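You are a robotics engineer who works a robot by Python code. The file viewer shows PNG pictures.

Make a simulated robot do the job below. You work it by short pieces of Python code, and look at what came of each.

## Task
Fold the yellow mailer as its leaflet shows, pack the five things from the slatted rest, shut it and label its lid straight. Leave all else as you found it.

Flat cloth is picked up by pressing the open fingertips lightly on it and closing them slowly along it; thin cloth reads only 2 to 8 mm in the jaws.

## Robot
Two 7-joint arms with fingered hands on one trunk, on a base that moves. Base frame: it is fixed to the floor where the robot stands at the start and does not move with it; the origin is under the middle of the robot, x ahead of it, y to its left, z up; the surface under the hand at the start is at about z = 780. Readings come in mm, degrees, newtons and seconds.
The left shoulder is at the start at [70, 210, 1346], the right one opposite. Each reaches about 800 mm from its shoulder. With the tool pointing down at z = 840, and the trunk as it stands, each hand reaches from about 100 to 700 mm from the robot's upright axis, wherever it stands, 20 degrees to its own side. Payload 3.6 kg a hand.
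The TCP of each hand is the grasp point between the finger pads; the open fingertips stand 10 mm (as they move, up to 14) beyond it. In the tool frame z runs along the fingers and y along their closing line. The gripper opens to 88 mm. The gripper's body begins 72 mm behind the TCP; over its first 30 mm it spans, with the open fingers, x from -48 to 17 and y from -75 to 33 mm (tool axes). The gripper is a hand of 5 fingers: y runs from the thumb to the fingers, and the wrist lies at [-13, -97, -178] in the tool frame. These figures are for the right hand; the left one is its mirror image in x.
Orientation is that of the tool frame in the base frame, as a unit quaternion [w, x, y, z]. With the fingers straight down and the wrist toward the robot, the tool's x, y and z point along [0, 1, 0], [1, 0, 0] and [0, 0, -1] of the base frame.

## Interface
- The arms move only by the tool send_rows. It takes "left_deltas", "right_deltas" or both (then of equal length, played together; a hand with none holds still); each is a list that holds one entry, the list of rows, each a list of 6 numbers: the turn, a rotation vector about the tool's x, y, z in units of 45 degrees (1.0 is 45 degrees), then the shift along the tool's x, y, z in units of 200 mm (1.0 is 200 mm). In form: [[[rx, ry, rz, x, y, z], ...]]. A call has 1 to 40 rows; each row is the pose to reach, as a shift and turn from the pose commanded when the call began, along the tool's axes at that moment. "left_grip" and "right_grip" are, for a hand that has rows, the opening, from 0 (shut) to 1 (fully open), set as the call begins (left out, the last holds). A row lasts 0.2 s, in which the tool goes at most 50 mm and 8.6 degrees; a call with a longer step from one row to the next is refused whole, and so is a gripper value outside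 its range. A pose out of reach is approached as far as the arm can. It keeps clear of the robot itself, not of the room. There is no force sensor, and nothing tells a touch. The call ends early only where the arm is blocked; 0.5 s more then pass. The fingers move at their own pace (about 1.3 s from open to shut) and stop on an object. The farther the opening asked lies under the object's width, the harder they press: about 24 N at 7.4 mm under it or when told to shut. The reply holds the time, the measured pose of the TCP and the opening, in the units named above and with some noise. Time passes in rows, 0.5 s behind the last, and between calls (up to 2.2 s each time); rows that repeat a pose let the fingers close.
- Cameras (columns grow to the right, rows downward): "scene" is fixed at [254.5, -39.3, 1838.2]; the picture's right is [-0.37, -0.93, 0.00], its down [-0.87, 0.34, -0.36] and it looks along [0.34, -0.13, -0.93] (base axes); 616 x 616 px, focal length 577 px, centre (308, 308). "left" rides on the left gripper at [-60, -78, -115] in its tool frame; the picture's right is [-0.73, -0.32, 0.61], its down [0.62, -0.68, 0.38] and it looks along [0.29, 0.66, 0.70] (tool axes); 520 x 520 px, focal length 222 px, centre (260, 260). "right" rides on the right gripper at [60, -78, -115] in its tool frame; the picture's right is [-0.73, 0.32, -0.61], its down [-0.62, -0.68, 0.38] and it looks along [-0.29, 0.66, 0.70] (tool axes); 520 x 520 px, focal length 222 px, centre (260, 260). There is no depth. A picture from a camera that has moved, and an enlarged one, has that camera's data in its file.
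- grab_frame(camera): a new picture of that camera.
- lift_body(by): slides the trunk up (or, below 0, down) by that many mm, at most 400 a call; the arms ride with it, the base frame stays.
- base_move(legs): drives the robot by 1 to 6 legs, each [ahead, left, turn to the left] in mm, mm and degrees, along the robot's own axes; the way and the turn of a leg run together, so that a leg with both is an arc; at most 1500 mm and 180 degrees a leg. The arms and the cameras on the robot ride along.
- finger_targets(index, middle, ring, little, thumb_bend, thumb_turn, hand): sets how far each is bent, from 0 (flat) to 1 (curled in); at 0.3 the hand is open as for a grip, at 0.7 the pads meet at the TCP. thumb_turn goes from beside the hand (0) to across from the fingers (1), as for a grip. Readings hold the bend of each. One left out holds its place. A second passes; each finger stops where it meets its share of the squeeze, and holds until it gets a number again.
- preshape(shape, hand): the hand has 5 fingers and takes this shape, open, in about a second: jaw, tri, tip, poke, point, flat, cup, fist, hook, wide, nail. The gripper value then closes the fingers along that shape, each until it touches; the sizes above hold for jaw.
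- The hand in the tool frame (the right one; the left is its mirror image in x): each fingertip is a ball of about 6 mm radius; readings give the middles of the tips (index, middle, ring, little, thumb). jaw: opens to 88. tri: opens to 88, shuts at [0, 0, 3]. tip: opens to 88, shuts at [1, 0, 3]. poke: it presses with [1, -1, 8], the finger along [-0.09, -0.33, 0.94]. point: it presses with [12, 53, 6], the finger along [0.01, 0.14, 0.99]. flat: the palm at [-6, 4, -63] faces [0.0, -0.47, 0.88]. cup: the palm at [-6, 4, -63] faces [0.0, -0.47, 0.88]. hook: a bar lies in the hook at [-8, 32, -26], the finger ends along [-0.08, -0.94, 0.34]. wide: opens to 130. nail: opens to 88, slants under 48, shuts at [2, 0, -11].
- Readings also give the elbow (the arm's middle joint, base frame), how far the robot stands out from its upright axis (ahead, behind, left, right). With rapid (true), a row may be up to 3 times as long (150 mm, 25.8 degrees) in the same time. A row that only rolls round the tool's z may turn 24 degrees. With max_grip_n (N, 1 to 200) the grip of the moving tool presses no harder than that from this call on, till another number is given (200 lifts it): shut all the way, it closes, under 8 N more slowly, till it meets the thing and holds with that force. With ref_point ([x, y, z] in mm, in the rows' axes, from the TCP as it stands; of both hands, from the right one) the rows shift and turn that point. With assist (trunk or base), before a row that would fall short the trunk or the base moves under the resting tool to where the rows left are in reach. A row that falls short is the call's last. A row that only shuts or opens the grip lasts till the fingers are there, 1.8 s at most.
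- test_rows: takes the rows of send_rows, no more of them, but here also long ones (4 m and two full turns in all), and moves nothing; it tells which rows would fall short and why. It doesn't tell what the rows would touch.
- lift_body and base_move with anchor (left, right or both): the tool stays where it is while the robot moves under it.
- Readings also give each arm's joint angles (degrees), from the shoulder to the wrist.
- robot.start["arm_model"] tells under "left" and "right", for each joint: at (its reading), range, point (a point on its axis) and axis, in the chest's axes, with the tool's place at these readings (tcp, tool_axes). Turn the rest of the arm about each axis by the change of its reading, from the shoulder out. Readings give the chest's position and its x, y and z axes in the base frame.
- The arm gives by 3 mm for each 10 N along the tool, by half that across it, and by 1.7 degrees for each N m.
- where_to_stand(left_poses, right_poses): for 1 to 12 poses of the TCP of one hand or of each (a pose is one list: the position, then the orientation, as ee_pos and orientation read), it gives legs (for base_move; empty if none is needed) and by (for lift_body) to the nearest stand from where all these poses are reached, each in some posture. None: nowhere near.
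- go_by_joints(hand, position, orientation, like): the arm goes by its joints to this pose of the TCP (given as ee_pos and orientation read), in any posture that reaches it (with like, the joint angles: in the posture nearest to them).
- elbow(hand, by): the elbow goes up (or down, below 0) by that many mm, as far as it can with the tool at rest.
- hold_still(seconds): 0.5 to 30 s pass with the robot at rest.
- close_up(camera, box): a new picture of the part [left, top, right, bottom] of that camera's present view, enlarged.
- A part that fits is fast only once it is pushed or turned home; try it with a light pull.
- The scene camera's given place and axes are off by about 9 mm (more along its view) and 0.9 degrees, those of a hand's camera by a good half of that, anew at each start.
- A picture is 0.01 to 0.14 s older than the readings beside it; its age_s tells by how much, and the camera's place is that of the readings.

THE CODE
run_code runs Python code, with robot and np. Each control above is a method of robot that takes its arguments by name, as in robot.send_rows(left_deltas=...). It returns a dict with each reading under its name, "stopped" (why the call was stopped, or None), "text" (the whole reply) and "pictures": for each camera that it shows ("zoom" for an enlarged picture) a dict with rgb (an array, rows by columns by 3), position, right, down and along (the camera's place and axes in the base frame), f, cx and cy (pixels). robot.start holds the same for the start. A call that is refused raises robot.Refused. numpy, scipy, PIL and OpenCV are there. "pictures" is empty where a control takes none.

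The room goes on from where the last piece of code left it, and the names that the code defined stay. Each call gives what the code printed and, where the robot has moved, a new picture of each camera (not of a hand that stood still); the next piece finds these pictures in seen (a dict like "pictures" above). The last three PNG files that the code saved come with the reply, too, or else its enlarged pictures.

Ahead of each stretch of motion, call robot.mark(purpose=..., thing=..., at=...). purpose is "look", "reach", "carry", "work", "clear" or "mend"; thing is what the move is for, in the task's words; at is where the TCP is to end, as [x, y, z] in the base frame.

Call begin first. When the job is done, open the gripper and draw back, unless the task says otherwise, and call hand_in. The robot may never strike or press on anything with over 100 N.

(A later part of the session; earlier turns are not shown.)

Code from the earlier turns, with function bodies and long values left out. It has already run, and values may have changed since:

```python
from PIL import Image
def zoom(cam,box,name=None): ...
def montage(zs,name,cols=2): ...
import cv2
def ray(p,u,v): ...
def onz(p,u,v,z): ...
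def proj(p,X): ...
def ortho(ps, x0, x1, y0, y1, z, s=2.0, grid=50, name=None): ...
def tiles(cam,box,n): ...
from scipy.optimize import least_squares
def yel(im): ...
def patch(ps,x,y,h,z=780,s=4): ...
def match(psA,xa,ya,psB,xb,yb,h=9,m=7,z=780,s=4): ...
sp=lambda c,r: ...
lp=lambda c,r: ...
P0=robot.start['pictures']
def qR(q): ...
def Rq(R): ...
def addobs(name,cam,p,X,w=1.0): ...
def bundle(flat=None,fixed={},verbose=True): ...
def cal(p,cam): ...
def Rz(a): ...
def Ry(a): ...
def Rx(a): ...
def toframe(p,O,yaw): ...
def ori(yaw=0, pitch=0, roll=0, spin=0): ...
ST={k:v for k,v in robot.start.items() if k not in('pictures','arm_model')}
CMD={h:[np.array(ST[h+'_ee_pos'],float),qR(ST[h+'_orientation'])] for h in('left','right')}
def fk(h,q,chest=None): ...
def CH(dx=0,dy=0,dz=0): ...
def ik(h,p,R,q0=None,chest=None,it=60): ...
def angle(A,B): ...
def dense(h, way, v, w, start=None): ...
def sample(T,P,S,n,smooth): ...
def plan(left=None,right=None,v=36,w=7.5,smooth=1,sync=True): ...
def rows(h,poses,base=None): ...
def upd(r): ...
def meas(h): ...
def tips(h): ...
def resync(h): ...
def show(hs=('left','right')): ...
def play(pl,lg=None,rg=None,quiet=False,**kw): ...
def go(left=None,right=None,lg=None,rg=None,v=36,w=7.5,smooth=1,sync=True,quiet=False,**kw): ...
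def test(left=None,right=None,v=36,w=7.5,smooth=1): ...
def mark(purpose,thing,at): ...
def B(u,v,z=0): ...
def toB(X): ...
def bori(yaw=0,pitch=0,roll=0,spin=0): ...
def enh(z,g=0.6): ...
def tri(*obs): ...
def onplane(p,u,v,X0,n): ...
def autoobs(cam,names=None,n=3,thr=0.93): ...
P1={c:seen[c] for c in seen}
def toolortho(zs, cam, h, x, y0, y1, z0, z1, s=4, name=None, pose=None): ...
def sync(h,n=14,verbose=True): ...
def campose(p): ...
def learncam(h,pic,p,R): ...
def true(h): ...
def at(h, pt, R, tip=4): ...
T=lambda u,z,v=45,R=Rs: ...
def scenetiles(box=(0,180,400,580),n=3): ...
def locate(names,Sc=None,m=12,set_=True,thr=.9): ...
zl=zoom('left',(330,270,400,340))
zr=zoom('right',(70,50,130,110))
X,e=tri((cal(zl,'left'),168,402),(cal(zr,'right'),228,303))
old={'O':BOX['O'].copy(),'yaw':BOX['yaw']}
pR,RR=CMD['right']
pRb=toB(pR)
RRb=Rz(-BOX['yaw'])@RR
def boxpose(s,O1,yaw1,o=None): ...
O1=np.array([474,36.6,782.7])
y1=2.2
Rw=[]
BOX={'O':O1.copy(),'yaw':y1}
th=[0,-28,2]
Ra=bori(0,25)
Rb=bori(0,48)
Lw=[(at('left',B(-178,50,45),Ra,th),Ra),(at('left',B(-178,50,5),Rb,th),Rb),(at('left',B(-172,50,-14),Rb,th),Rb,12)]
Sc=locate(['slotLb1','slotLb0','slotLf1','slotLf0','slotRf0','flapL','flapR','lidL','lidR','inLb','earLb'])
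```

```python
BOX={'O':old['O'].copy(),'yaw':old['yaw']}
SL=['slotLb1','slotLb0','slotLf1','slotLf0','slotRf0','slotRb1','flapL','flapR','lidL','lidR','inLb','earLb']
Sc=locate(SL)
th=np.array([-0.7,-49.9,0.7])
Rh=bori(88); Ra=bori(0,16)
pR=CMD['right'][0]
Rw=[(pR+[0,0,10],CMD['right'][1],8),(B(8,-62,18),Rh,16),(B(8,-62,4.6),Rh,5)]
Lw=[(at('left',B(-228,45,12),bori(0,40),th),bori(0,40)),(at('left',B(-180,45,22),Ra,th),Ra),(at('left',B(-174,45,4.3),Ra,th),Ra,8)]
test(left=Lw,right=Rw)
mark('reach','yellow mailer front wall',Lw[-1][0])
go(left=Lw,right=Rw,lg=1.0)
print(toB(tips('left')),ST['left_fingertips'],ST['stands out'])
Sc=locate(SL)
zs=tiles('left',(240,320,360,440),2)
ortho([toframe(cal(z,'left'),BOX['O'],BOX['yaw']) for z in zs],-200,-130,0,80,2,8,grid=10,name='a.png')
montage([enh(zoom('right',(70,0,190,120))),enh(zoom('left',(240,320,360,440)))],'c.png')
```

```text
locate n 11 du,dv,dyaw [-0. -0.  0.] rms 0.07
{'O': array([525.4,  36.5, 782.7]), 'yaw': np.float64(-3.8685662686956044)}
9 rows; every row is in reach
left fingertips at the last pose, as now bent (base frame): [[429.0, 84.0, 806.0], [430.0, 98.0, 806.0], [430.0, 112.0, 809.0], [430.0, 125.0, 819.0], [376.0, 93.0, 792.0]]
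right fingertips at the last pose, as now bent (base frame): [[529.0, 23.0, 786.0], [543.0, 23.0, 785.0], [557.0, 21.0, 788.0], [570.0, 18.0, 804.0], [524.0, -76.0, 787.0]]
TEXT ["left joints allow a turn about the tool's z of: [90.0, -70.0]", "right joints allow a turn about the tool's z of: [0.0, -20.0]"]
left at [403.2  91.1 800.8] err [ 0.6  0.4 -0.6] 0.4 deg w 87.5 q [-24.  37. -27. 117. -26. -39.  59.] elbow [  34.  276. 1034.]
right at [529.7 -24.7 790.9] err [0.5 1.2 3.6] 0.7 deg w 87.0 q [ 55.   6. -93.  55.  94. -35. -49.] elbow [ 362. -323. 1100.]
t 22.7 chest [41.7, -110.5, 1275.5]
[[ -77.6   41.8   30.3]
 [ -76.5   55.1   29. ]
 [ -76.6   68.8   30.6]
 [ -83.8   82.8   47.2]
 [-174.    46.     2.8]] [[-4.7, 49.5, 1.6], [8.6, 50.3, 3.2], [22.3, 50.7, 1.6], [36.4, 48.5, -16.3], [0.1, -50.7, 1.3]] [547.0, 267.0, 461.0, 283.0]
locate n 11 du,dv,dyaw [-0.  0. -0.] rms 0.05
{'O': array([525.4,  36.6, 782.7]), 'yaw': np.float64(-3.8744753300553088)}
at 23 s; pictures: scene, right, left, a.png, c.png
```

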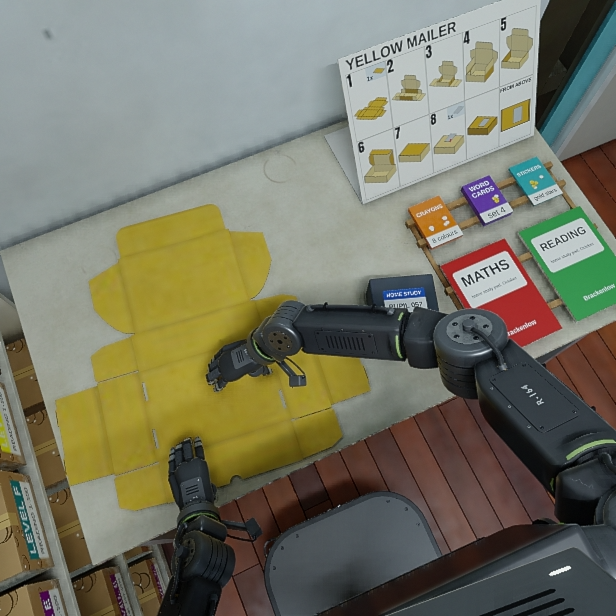

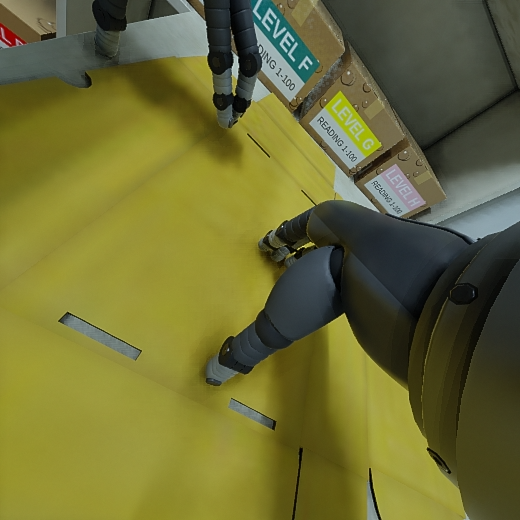

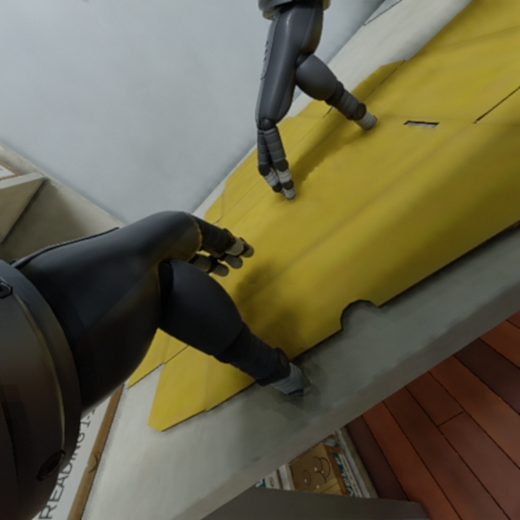

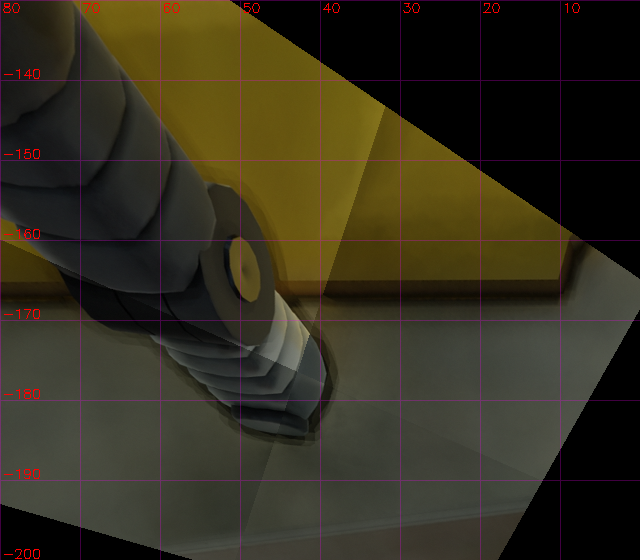

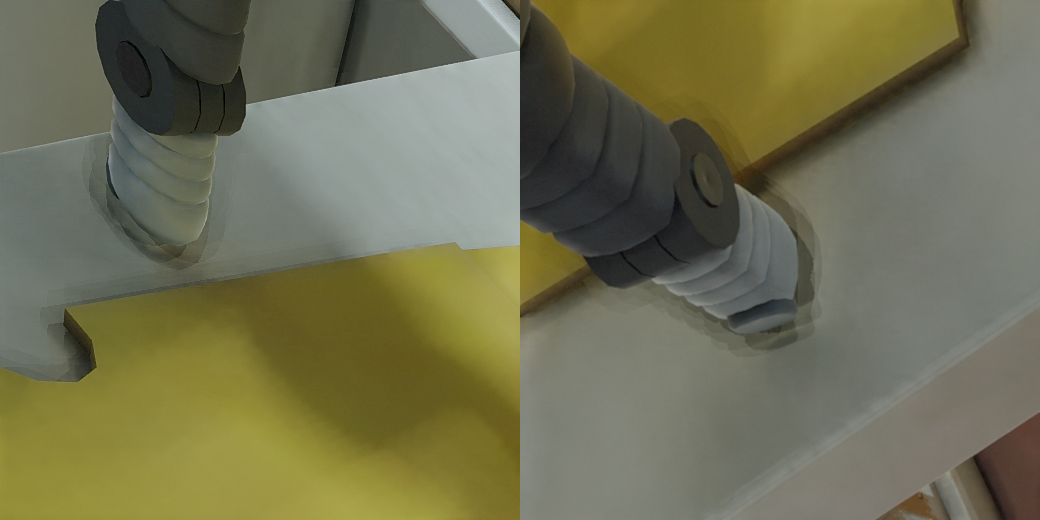

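```python
BOX['O'][2]=782.0
mark('work','yellow mailer front wall',B(-120,45,50))
r=upd(robot.elbow(hand='left',by=-40)); print(r['left_elbow'],r['stands out'],r['left_joint angles'])
sync('left',8)
Ra=bori(0,16)
cp=th+Ra.T@Rz(BOX['yaw'])@np.array([5.8,0,-1.5])   # pad point that meets the edge
def arcF(t,r,v=45,off=0): 
    t=np.radians(t); return B(-85-r*np.cos(t)-off*np.sin(t),v,-1+r*np.sin(t)-off*np.cos(t))
way=[(at('left',B(-170,45,3),Ra,th),Ra,3),(at('left',B(-164.3,45,3),Ra,th),Ra,3)]
for t,p in((5,19),(10,22),(17,25),(26,27)):
    R=bori(0,p); way.append((at('left',arcF(t,73),R,cp),R,3 if t<11 else 5))
go(left=way)
print(toB(tips('left'))[4],ST['left_fingertips'][4],ST['stands out'])
montage([enh(zoom('right',(50,0,190,140))),enh(zoom('left',(240,280,400,440)))],'c.png')
```

```text
[-29.0, 109.7, 1000.3] [547.0, 267.0, 267.0, 284.0] [-31.8, 0.8, 1.8, 117.0, 9.2, -32.3, -9.3]
sync left 8 shift [-0.1  0.5  0.2] 0.05 deg rms 0.57
TEXT ["left joints allow a turn about the tool's z of: [70.0, -10.0]"]
left at [416.9  90.8 835.7] err [ 0.6  1.  -0.9] 0.2 deg w 82.8 q [-34.   7.  -2. 119.   2. -21.   3.] elbow [ -34.  136. 1009.]
t 27.7 chest [39.2, -111.0, 1275.5]
[-156.6   46.9   29.6] [0.1, -50.7, 1.3] [547.0, 267.0, 299.0, 284.0]
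at 28 s; pictures: scene, right, left, c.png
```

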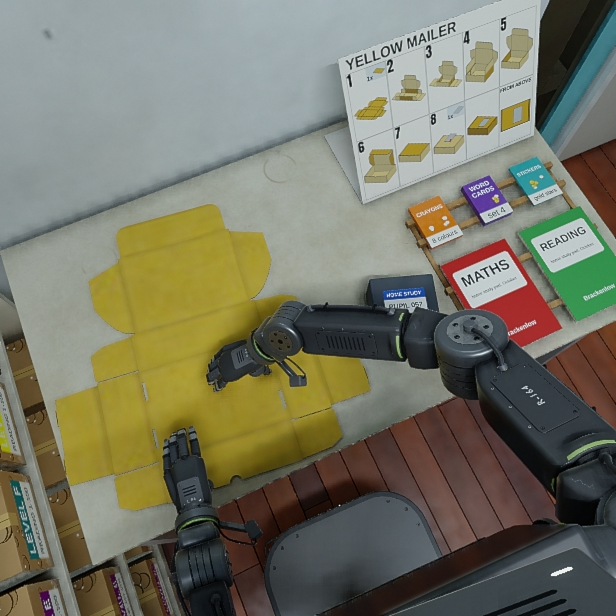

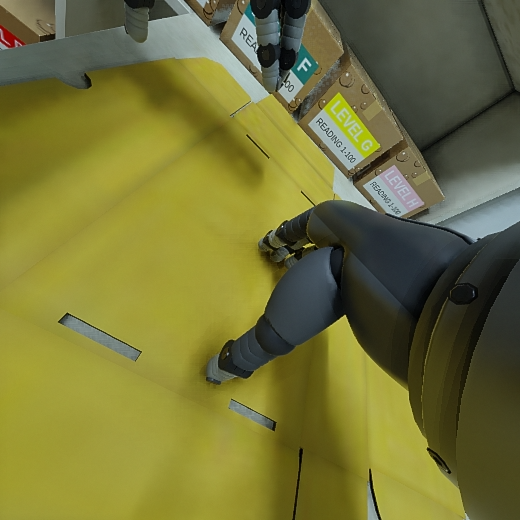

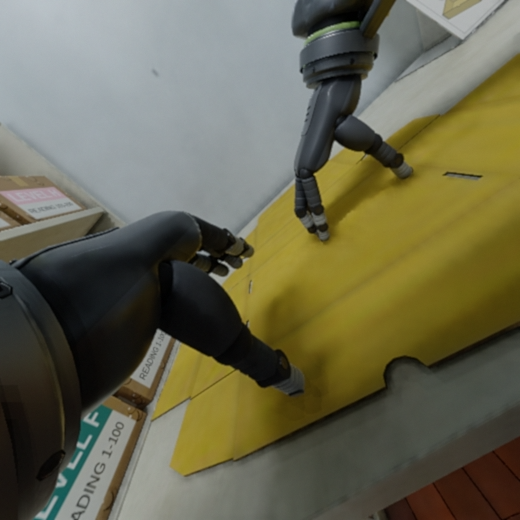

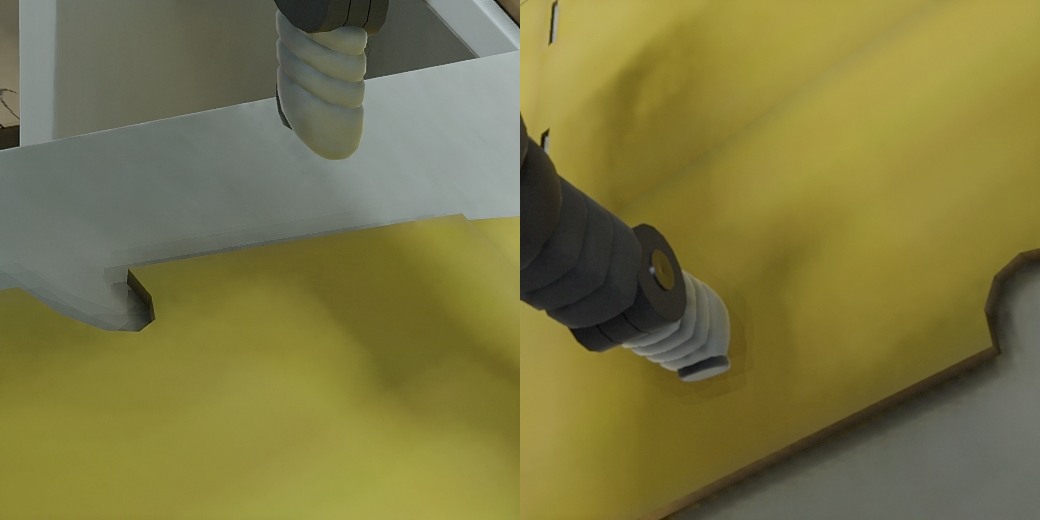

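```python
PS=cal(P0['scene'],'scene'); PR0=cal(P0['right'],'right'); PR1=cal(P1['right'],'right')
LAB={}
for nm,obs in dict(FL=[(PS,391.7,350.2),(PR0,271.5,426.9),(PR1,210.1,443.5)],FR=[(PS,434.1,346.9),(PR0,307.8,469),(PR1,272.9,514.2)],BR=[(PS,424,287.8),(PR0,333.3,388.6),(PR1,320.7,383.8)],dispBR=[(PS,433,274.5),(PR1,335.7,377.1)],dispFLbot=[(PR0,230+42/3.06,320+203/3.06),(PR1,180+18/2.26,290+208/2.26)]).items():
    X,e=tri(*obs); LAB[nm]=X; print(nm,X,round(e,1))
Sc=locate(SL)
old={'O':BOX['O'].copy(),'yaw':BOX['yaw']}
thR=np.array([-0.2,-49.9,0.8]); midL=np.array([8.8,50.1,2.7])
RL=bori(-5,-7); RR=bori(65,9)
O1=np.array([472,36.6,782.0]); y1=2.2
def onbox(s,u,v,z): O,y=boxpose(s,O1,y1); return O+Rz(y)@np.array([u,v,z])
Lw=[(at('left',B(40,200,45),bori(-3,3),midL),bori(-3,3)),(at('left',B(96,240,18),RL,midL),RL),(at('left',B(95,240,2),RL,midL),RL,8)]
Rw=[(CMD['right'][0]+[0,0,16],CMD['right'][1],12),(at('right',B(96,-228,22),RR,thR),RR),(at('right',B(95,-228,2),RR,thR),RR,8)]
test(left=Lw+[(at('left',onbox(1,86,240,2),RL,midL),RL)],right=Rw+[(at('right',onbox(1,86,-228,2),RR,thR),RR)])
for p in (Rw[-1][0],at('right',onbox(1,86,-228,2),RR,thR)): print('cam',p+RR@[60,-78,-115],'flange',p+RR@[-13,-67,-97])
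```

```text
FL [ 466.3 -285.1  858.1] 0.8
FR [ 445.8 -358.1  856.3] 0.5
BR [ 554.  -391.   855.6] 0.7
dispBR [ 573.9 -419.4  852.2] 0.1
dispFLbot [ 504.8 -275.4  785.8] 1.0
locate n 11 du,dv,dyaw [0.3 0.2 0. ] rms 0.13
{'O': array([525.7,  36.7, 782. ]), 'yaw': np.float64(-3.873233132972434)}
13 rows; every row is in reach
left fingertips at the last pose, as now bent (base frame): [[547.0, 266.0, 785.0], [549.0, 280.0, 784.0], [551.0, 294.0, 786.0], [553.0, 306.0, 803.0], [449.0, 286.0, 798.0]]
right fingertips at the last pose, as now bent (base frame): [[610.0, -100.0, 799.0], [622.0, -106.0, 798.0], [634.0, -113.0, 801.0], [644.0, -123.0, 816.0], [567.0, -188.0, 784.0]]
cam [ 530.2 -208.3  894. ] flange [ 600.8 -231.5  877.9]
cam [ 491.8 -199.   894. ] flange [ 562.4 -222.3  877.9]
at 31 s; pictures: scene, 300_zoom.png, 301_zoom.png, 302_zoom.png
```

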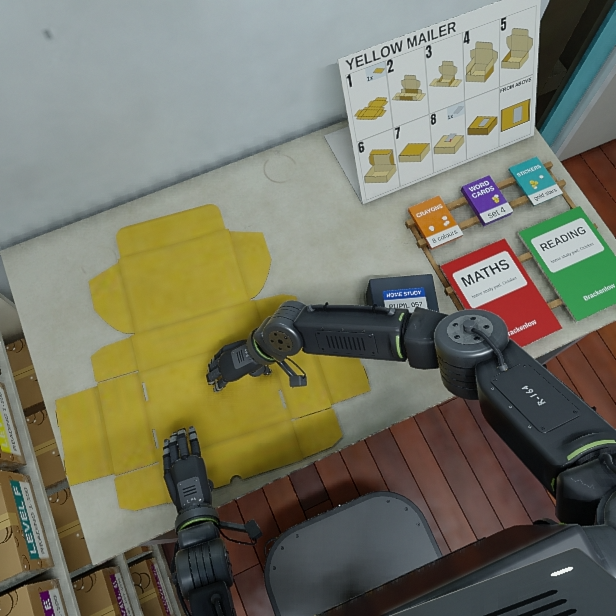

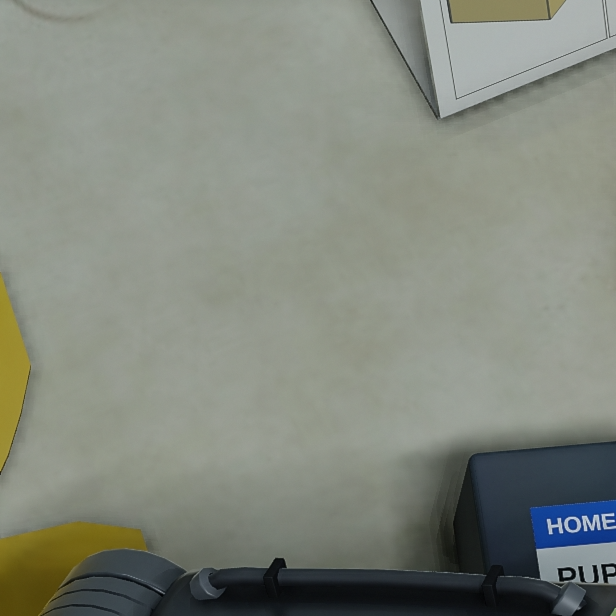

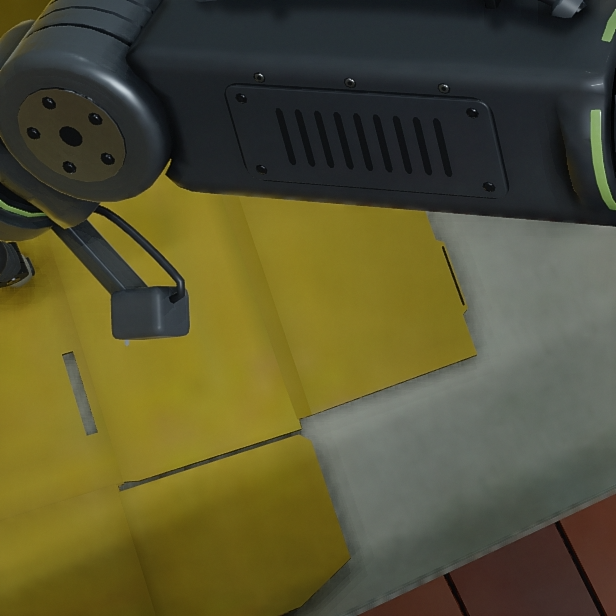

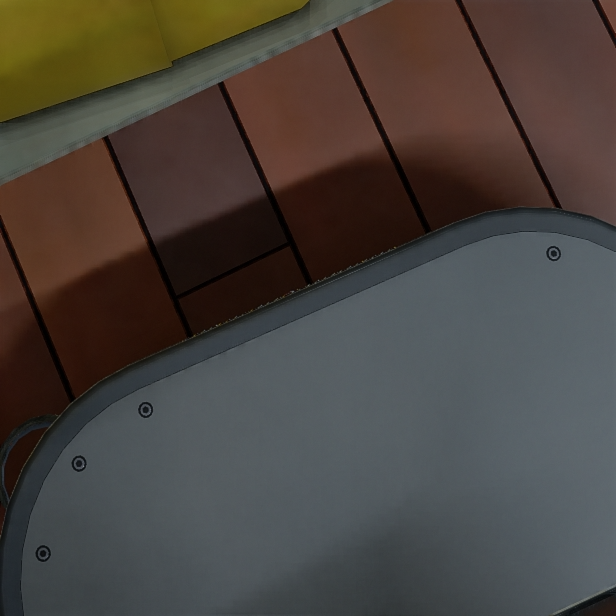

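```python
mark('mend','yellow mailer',Lw[-1][0])
go(left=Lw,right=Rw,quiet=True)
print(toB(tips('left'))[:2],toB(tips('right'))[4]); show()
Lw=[(at('left',onbox(0,86,240,2),RL,midL),RL,5),(at('left',onbox(1,86,240,2),RL,midL),RL,9)]
Rw=[(at('right',onbox(0,86,-228,2),RR,thR),RR,5),(at('right',onbox(1,86,-228,2),RR,thR),RR,5)]
mark('work','yellow mailer',Lw[-1][0])
go(left=Lw,right=Rw)
BOX={'O':O1.copy(),'yaw':y1}
Sc=scenetiles()
ortho([toframe(p,BOX['O'],BOX['yaw']) for p in Sc],-200,420,-310,310,0,1.6,grid=50,name='a.png')
try: locate(SL,Sc,m=20)
except Exception as e: print('no fit')
```

```text
TEXT ["left joints allow a turn about the tool's z of: [40.0, -110.0]", "right joints allow a turn about the tool's z of: [0.0, -20.0]"]
[[ 95.5 226.9   5.4]
 [ 96.3 239.8   3.2]] [  94.  -227.1    4.2]
left at [588.7 268.9 794.6] err [2.1 0.2 1.8] 0.6 deg w 82.6 q [ 21.  33. -14.  66.  43. -53. -14.] elbow [ 228.  261. 1041.]
right at [ 628.1 -153.5  795.1] err [-0.6  0.5  2.5] 0.3 deg w 81.5 q [ 51.  18. -78.  48. 105. -30. -60.] elbow [ 346. -385. 1089.]
t 34.3 chest [42.5, -110.2, 1275.3]
TEXT ["left joints allow a turn about the tool's z of: [70.0, -150.0]", "right joints allow a turn about the tool's z of: [0.0, -40.0]"]
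left at [502.  276.9 794.5] err [ 3.4 -1.7  1.7] 0.8 deg w 83.4 q [ -0.  41.  -7.  87.  44. -52.  -7.] elbow [ 136.  298. 1042.]
right at [ 595.  -146.1  793.8] err [ 4.7 -1.3  1.2] 0.4 deg w 77.3 q [ 53.  24. -88.  63.  97. -22. -43.] elbow [ 344. -416. 1099.]
t 37.4 chest [43.7, -112.5, 1275.6]
locate n 12 du,dv,dyaw [ 4.8 -4.6  0.7] rms 3.15
{'O': array([477. ,  32.2, 782. ]), 'yaw': np.float64(2.9089680323809506)}
at 38 s; pictures: scene, right, left, a.png
```

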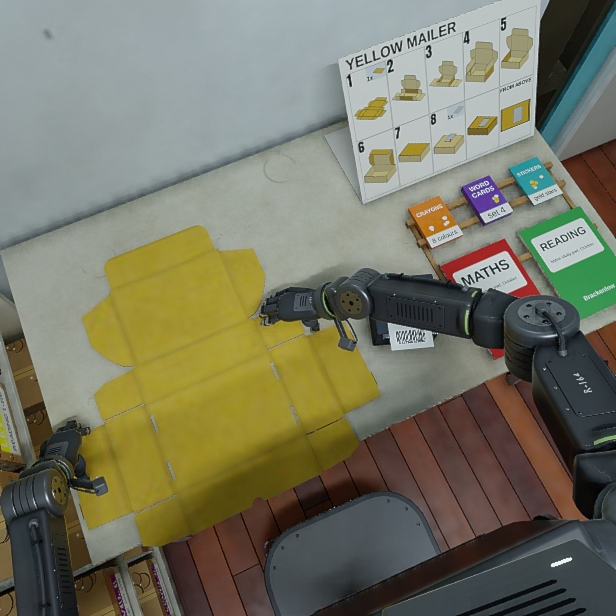

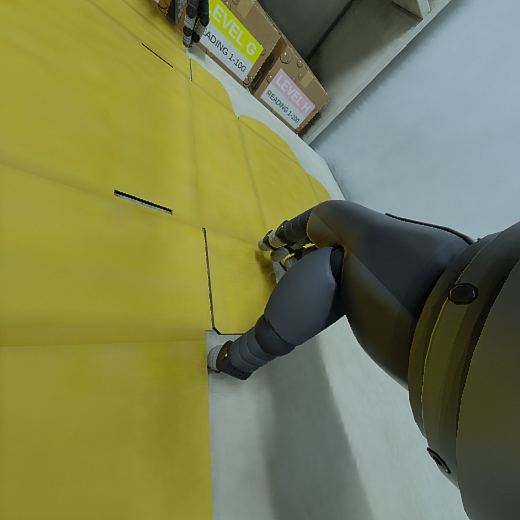

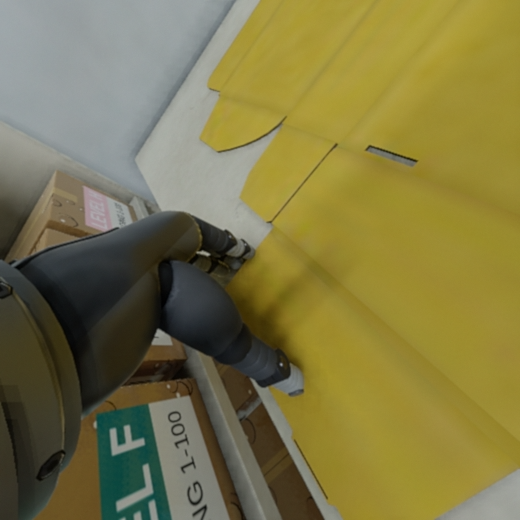

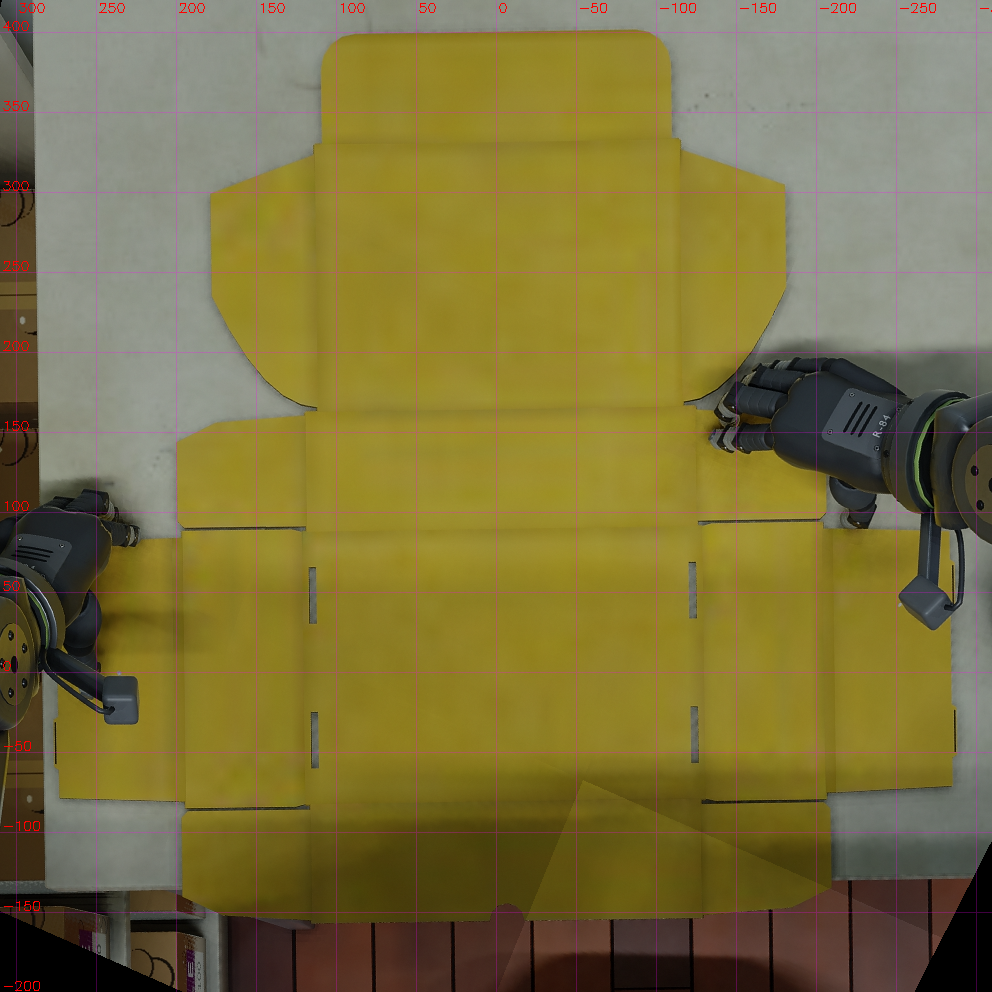

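```python
print(ST['stands out'],ST['robot x, y, heading'])
for uv in[(0,329),(24,415),(80,616),(72,616)]: print(onz(PS,*uv,755))
SL=['slotLb1','slotLb0','slotLf1','slotLf0','slotRf0','slotRb1','slotRb0','flapL','flapR','lidL','lidR','earLb']
locate(SL,Sc,m=6);
for h in('left','right'): print(h,np.array(ST[h+'_fingertips']))
```

```text
[616.0, 267.0, 481.0, 377.0] [41.2, -109.7, -0.0]
[811.6 387.7 755. ]
[626.2 378.4 755. ]
[261.1 360.2 755. ]
[266.  372.5 755. ]
locate n 12 du,dv,dyaw [-0.1  0.1  0. ] rms 0.15
{'O': array([476.8,  32.2, 782. ]), 'yaw': np.float64(2.933438165138777)}
left [[ -4.7  49.5   1.6]
 [  8.4  50.1   3.1]
 [ 22.3  50.7   1.6]
 [ 36.4  48.5 -16.3]
 [  0.1 -50.7   1.3]]
right [[  4.9  48.4   1.8]
 [ -9.   50.6   2.1]
 [-23.3  49.7  -0.1]
 [-35.9  48.3 -16.4]
 [  1.9 -45.    0.9]]
at 38 s; pictures: none, as the robot has not moved
```

```python
mark('reach','yellow mailer front wall',CMD['left'][0])
r=upd(robot.base_move(legs=[[15,-75,16]],anchor='both')); print(r['stopped']); print(r['text'])
sync('left');sync('right'); show()
Sc=locate(SL,m=8)
Image.fromarray(enh(zoom('scene',(0,300,316,616)),.8)).save('a.png')
```

```text
None
time: 42.1
left_ee_pos: [499.7, 278.3, 795.5]
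left_orientation: [-0.04, 0.758, 0.649, -0.037]
left_width: 87.1
left_shape: jaw
left_bend: [0.34, 0.29, 0.3, 0.3, 0.3, 0.97]
left_fingertips: [[-3.5, 43.8, 4.3], [9.2, 50.5, 2.6], [22.3, 50.7, 1.6], [36.4, 48.5, -16.3], [0.1, -50.7, 1.3]]
left_joint angles: [21.4, 32.6, -19.0, 68.7, 50.0, -55.3, -26.3]
left_elbow: [149.2, 223.9, 1038.0]
right_ee_pos: [591.8, -144.9, 794.8]
right_orientation: [0.018, 0.249, 0.966, 0.075]
right_width: 77.0
right_shape: jaw
right_bend: [0.3, 0.3, 0.3, 0.3, 0.38, 0.98]
right_fingertips: [[4.9, 48.4, 1.8], [-9.0, 50.6, 2.1], [-23.3, 49.7, -0.1], [-35.9, 48.3, -16.4], [0.0, -44.3, 1.2]]
right_joint angles: [42.9, 39.2, -80.4, 82.7, 49.4, -20.0, 7.7]
right_elbow: [408.3, -481.6, 1091.4]
trunk travel left (down, up): [-811.0, 129.0]
robot x, y, heading: [66.9, -183.9, 16.1]
stands out: [612.0, 267.0, 440.0, 453.0]
chest position: [66.7, -181.0, 1275.5]
chest axes: [[0.9611, 0.2762, -0.0008], [-0.2762, 0.9611, -0.0003], [0.0007, 0.0005, 1.0]]
sync left 14 shift [ 1.6 -0.3  2.7] 0.64 deg rms 1.70
sync right 14 shift [ 1.2 -0.5  1.8] 0.34 deg rms 0.70
left at [499.7 278.3 795.5] err [-0.5 -0.1  0. ] 0.2 deg w 87.1 q [ 21.  33. -19.  69.  50. -55. -26.] elbow [ 149.  224. 1038.]
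right at [ 591.8 -144.9  794.8] err [0.3 0.4 0.4] 0.1 deg w 77.0 q [ 43.  39. -80.  83.  49. -20.   8.] elbow [ 408. -482. 1091.]
t 42.1 chest [66.7, -181.0, 1275.5]
locate n 12 du,dv,dyaw [-1.  -0.8  0. ] rms 0.09
{'O': array([475.8,  31.3, 782. ]), 'yaw': np.float64(2.937806825039475)}
at 45 s; pictures: scene, left, a.png
```

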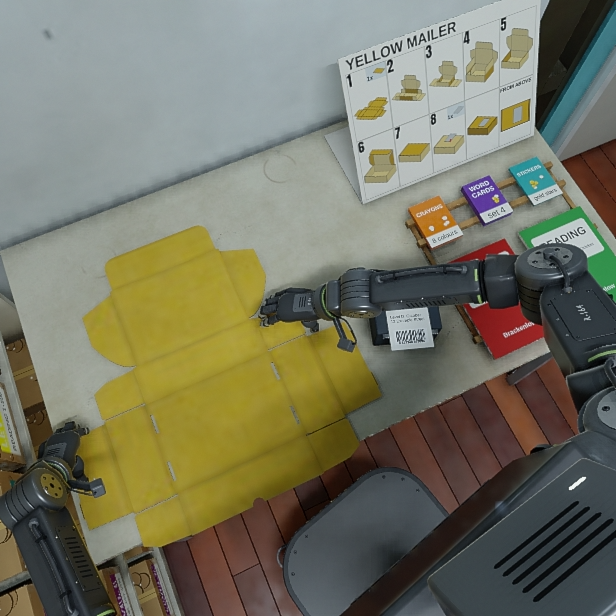

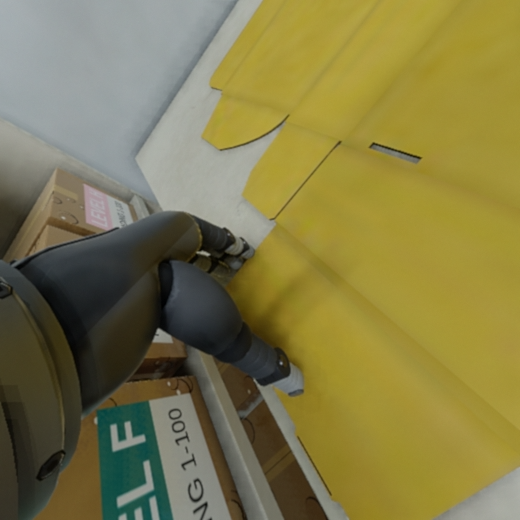

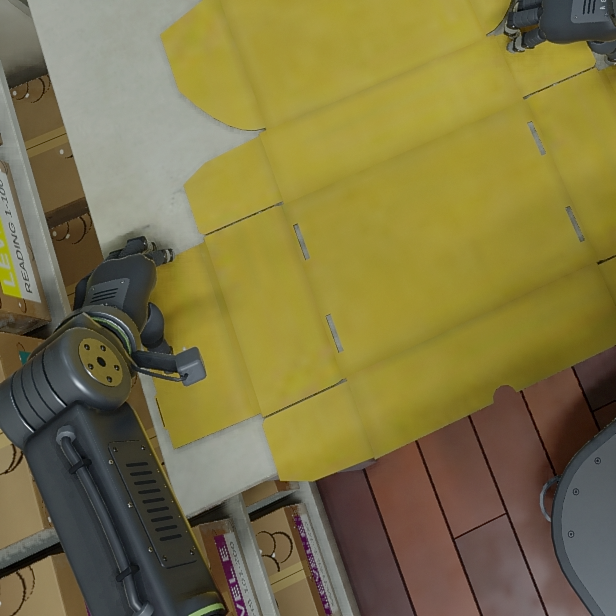

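```python
th=np.array([-0.4,-32.5,1.7])
Rh=bori(85); Ra=bori(0,40)
Rw=[(CMD['right'][0]+[3,0,16],CMD['right'][1],12),(B(10,-62,22),Rh),(B(10,-62,6),Rh,6)]
Lw=[(CMD['left'][0]+[3,0,22],CMD['left'][1],16),(at('left',B(-150,90,50),bori(0,25),th),bori(0,25)),(at('left',B(-186,50,15),Ra,th),Ra,25),(at('left',B(-180,48,-20),Ra,th),Ra,16),(at('left',B(-158,48,-23),Ra,th),Ra,12)]
test(left=Lw,right=Rw)
mark('reach','yellow mailer front wall',Lw[-1][0])
go(left=Lw,right=Rw,lg=0.58,sync=False)
print(toB(tips('left')),ST['left_fingertips'],ST['stands out'])
sync('left',8);sync('right',8)
montage([enh(zoom('right',(40,0,220,180))),enh(zoom('left',(180,220,380,420)))],'c.png')
```

```text
16 rows; every row is in reach
left fingertips at the last pose, as now bent (base frame): [[374.0, 70.0, 805.0], [379.0, 84.0, 810.0], [376.0, 98.0, 812.0], [363.0, 111.0, 824.0], [301.0, 71.0, 748.0]]
right fingertips at the last pose, as now bent (base frame): [[486.0, 19.0, 786.0], [500.0, 20.0, 785.0], [514.0, 19.0, 788.0], [527.0, 17.0, 804.0], [487.0, -76.0, 787.0]]
TEXT ["left joints allow a turn about the tool's z of: [130.0, -30.0]", "right joints allow a turn about the tool's z of: [90.0, -80.0]"]
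left at [337.7  72.8 779.8] err [-1.6  0.  -1.4] 0.1 deg w 49.6 q [-36.  15. -11. 100.  13.  15.  -6.] elbow [ -94.   66. 1016.]
right at [490.1 -29.8 791. ] err [1.1 0.3 3. ] 1.3 deg w 82.7 q [ 51.  22. -92.  80.  63. -31. -12.] elbow [ 434. -390. 1086.]
t 51.8 chest [66.5, -182.7, 1275.5]
[[-109.7   43.    15.5]
 [-109.8   57.5   14.4]
 [-111.5   71.4   18.5]
 [-116.8   84.5   28.1]
 [-159.7   48.7  -23.9]] [[-5.4, 31.4, 3.2], [9.1, 30.6, 4.0], [23.0, 31.9, -0.2], [36.1, 34.0, -11.0], [0.2, -32.2, 1.3]] [508.0, 267.0, 347.0, 366.0]
sync left 8 shift [-0.5  0.6 -0.5] 0.03 deg rms 0.38
sync right 8 shift [ 0.3  0.1 -0. ] 0.01 deg rms 0.43
at 52 s; pictures: scene, right, left, c.png
```

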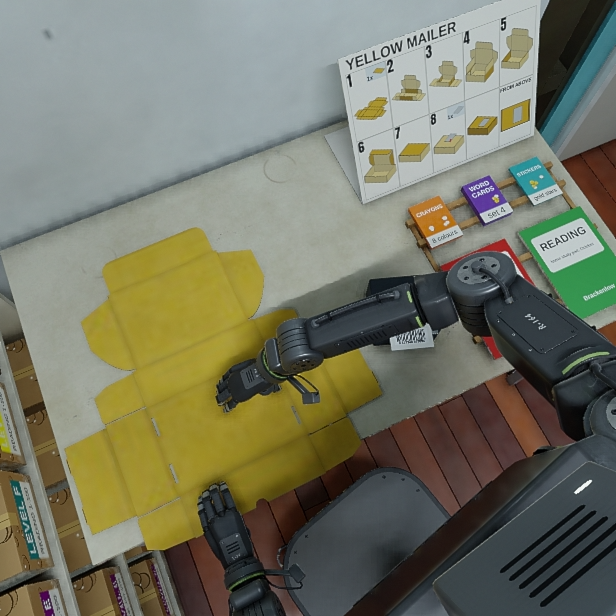

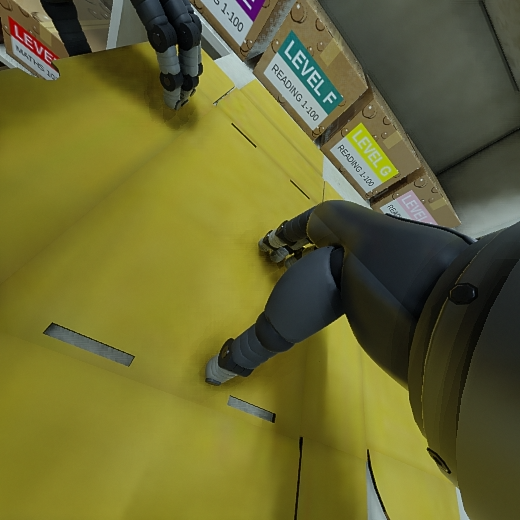

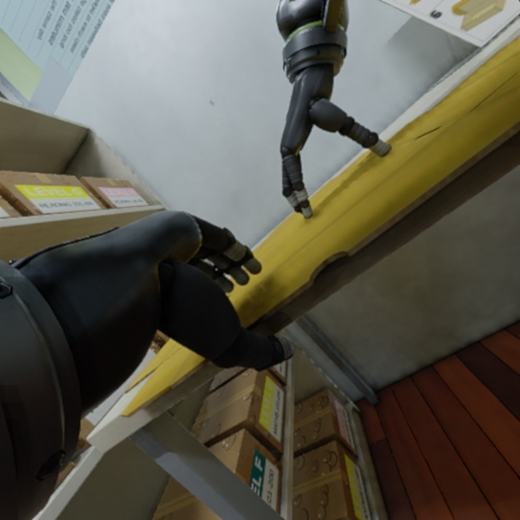

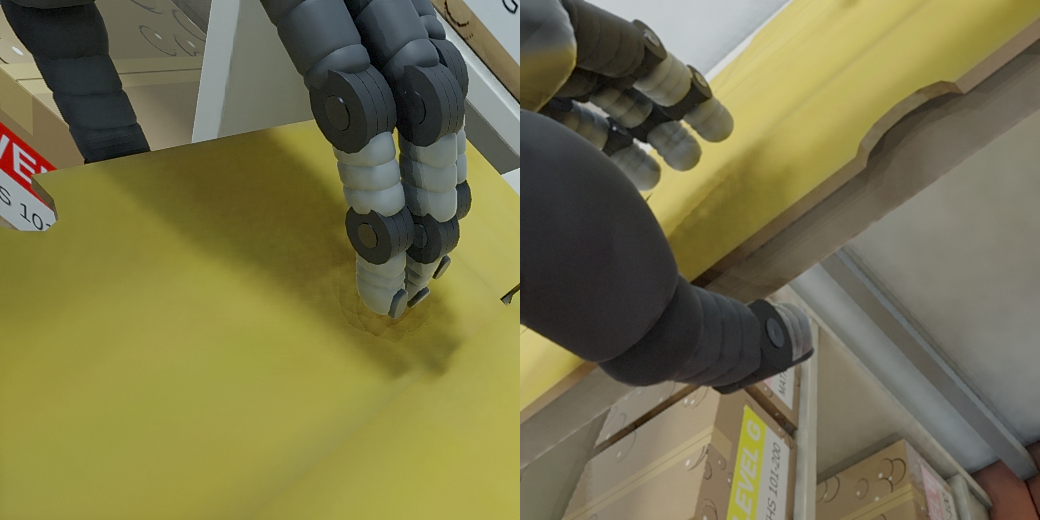

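```python
way=[(at('left',B(-150,48,-16),Ra,th),Ra,8),(at('left',B(-147,48,2),Ra,th),Ra,10)]
for t,p in((25,38),(40,34),(55,28),(70,22),(85,15),(100,9),(116,4)):
    R=bori(0,p); way.append((at('left',arcF(t,60,48,8.5),R,th),R,13))
mark('work','yellow mailer front wall',way[-1][0])
go(left=way); show(['right'])
print(toB(tips('left'))[4],ST['left_fingertips'][4],ST['stands out'])
Sc=locate(['slotLb1','slotLb0','slotRb1','flapL','flapR','lidL','lidR','earLb'],m=10)
```

```text
TEXT ["left joints allow a turn about the tool's z of: [240.0, -30.0]"]
left at [437.6  78.5 842.1] err [-1.8  0.6 -0.5] 0.3 deg w 50.1 q [-10.  12. -13. 116.   6. -62.   5.] elbow [ 36.  89. 974.]
t 55.1 chest [66.1, -182.0, 1275.2]
right at [491.1 -27.2 790.7] err [1.8 2.8 2.7] 1.3 deg w 78.4 q [ 51.  22. -92.  80.  62. -31. -11.] elbow [ 437. -387. 1087.]
t 55.1 chest [66.1, -182.0, 1275.2]
[-66.8  47.4  54.9] [-1.8, -31.3, 3.0] [509.0, 267.0, 329.0, 365.0]
locate n 7 du,dv,dyaw [ 6.3  0.2 -1.5] rms 0.54
{'O': array([482.1,  31.9, 782. ]), 'yaw': np.float64(1.4602876154013233)}
at 56 s; pictures: scene, right, left, 385_zoom.png, 386_zoom.png, 387_zoom.png
```

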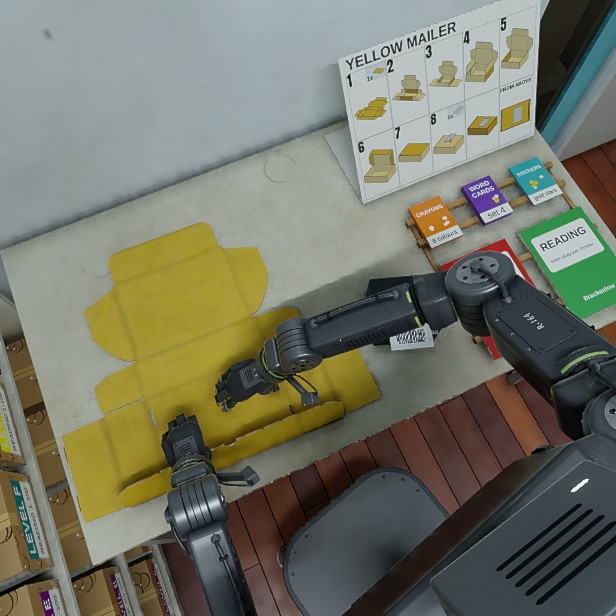

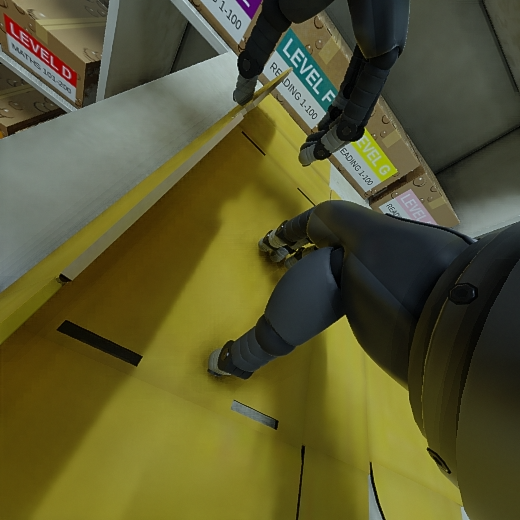

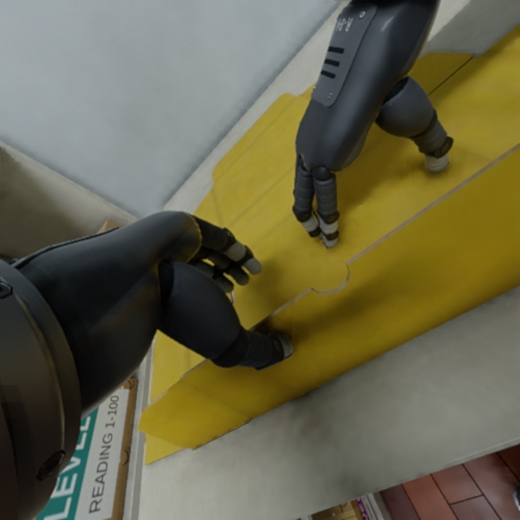

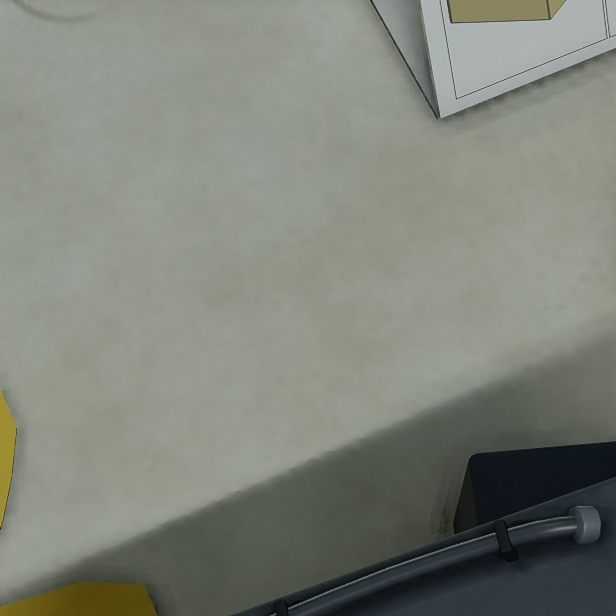

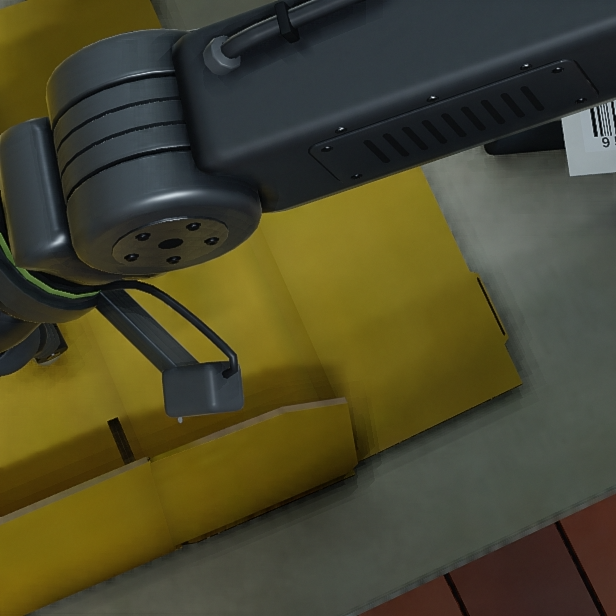

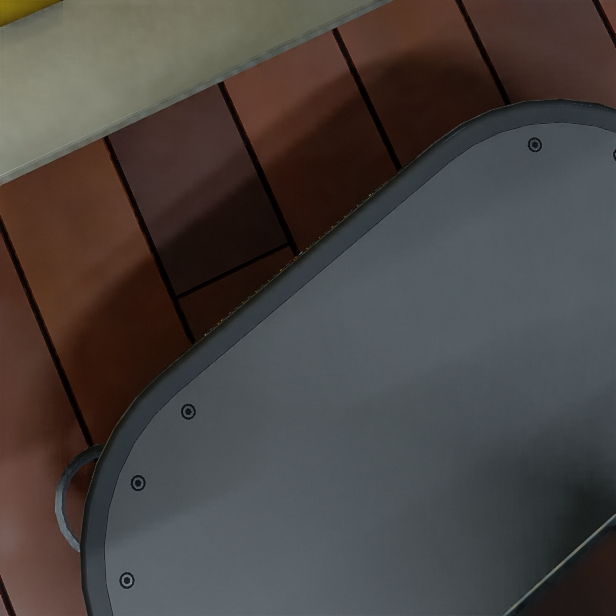

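```python
ANG=dict(front=105,back=0,lid=0,tuck=0,flapL=0,flapR=0,earFL=0,earFR=0,earBL=0,earBR=0,sideL=0,sideR=0,inL=0,inR=0)
def T4(R=np.eye(3),t=(0,0,0)):
    M=np.eye(4);M[:3,:3]=R;M[:3,3]=t;return M
def hinge(pt,dirdeg,ang):
    # child frame: x away from the hinge, y along it, z inner normal
    return T4(Rz(dirdeg)@Ry(-ang),[pt[0],pt[1],0])
def model(A=None,box=None):
    A=A or ANG; box=box or BOX; W=T4(Rz(box['yaw'])@Ry(box.get('tilt',0))@Rx(box.get('roll',0)),box['O']); Fr={}; Po={}
    def add(n,M,poly): Fr[n]=M; Po[n]=np.array([(M@[x,y,0,1])[:3] for x,y in poly])
    add('floor',W,[(-85,-124.5),(-85,124.5),(85,124.5),(85,-124.5)])
    add('front',W@hinge((-85,0),180,A['front']),[(0,-122),(75.5,-122),(75.5,-11),(65,0),(75.5,11),(75.5,122),(0,122)])
    add('back',W@hinge((85,0),0,A['back']),[(0,-122),(75,-122),(75,122),(0,122)])
    add('lid',Fr['back']@hinge((75,0),0,A['lid']),[(0,-113.5),(165,-113.5),(165,113.5),(0,113.5)])
    add('tuck',Fr['lid']@hinge((165,0),0,A['tuck']),[(0,-110),(48,-110),(62,-104),(68,-90),(68,90),(62,104),(48,110),(0,110)])
    ear=[(0,3),(79,3),(81,5),(81,57),(55,70),(0,73)]
    flap=[(0,2),(14,4),(27,12),(46,34),(66.5,71),(66.5,136),(0,160)]
    for nm,par,sg,off,poly in(('earBL','back',1,122,ear),('earBR','back',-1,122,ear),('earFR','front',1,122,ear),('earFL','front',-1,122,ear),('flapL','lid',1,113.5,flap),('flapR','lid',-1,113.5,flap)):
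        add(nm,Fr[par]@hinge((0,sg*off),90*sg,A[nm]),[(s,-sg*h) for s,h in poly])
    for s,sg in(('L',1),('R',-1)):
        add('side'+s,W@hinge((0,sg*124.5),90*sg,A['side'+s]),[(0,-86),(75.5,-86),(75.5,86),(0,86)])
        a1=A.get('top'+s,A['in'+s]/2)
        add('top'+s,Fr['side'+s]@hinge((75.5,0),0,a1),[(0,-83),(6.5,-83),(6.5,83),(0,83)])
        add('in'+s,Fr['top'+s]@hinge((6.5,0),0,A['in'+s]-a1),[(0,-83),(72.5,-79.5),(72.5,-60),(75,-59),(75,-31),(72.5,-30),(72.5,30),(75,31),(75,59),(72.5,60),(72.5,79.5),(0,83)])
    return Fr,Po
def overlay(z,cam,A=None,g=.75,only=None,box=None):
    p=cal(z,cam); im=enh(z,g).copy(); Fr,Po=model(A,box)
    for n,P in Po.items():
        if only and n not in only: continue
        Q=np.vstack([P,P[:1]])
        for a,b in zip(Q[:-1],Q[1:]):
            S=a+np.linspace(0,1,12)[:,None]*(b-a); ok=(S-p['position'])@p['along']>15
            uv=proj(p,S[ok])
            if len(uv)>1 and abs(uv).max()<2e4: cv2.polylines(im,[np.round((uv-.5)*8).astype(np.int32)],False,(255,0,60),1,cv2.LINE_AA,3)
    return im
def full(cam): return robot.grab_frame(camera=cam)['pictures'][cam]
def fitang(obs,keys,boxkeys=()):
    # obs: (picture,cam,(u,v),panel,(x,y[,z]) in the panel's frame)
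    def un(w):
        A=dict(ANG); A.update(zip(keys,w)); b=dict(BOX); b['O']=BOX['O'].copy()
        for k,x in zip(boxkeys,w[len(keys):]):
            if k in'xyz': b['O']['xyz'.index(k)]+=x
            else: b[k]=BOX.get(k,0)+x
        return A,b
    def f(w):
        Fr,_=model(*un(w)); res=[]
        for z,cam,uv,n,xy in obs:
            X=(Fr[n]@np.r_[xy,[0]*(3-len(xy)),1])[:3]; o,d=ray(cal(z,cam),*uv); res+=list(np.cross(X-o,d))
        return np.array(res)
    s=least_squares(f,[ANG.get(k,0) for k in keys]+[0]*len(boxkeys)); A,b=un(s.x); ANG.update(A); BOX.update(b)
    print({k:round(float(ANG[k]),1) for k in keys},BOX if boxkeys else '','res',np.linalg.norm(s.fun.reshape(-1,3),axis=1))
zl=full('left'); zr=full('right')
fitang([(zl,'left',(310,289),'front',(75.5,-11)),(zl,'left',(346,264),'front',(75.5,11))],['front'])
montage([overlay(zl,'left'),overlay(zr,'right'),overlay(zoom('scene',(50,250,400,600)),'scene')],'a.png')
```

```text
{'front': 105.0}  res [0.5 1.2]
at 58 s; pictures: a.png
```

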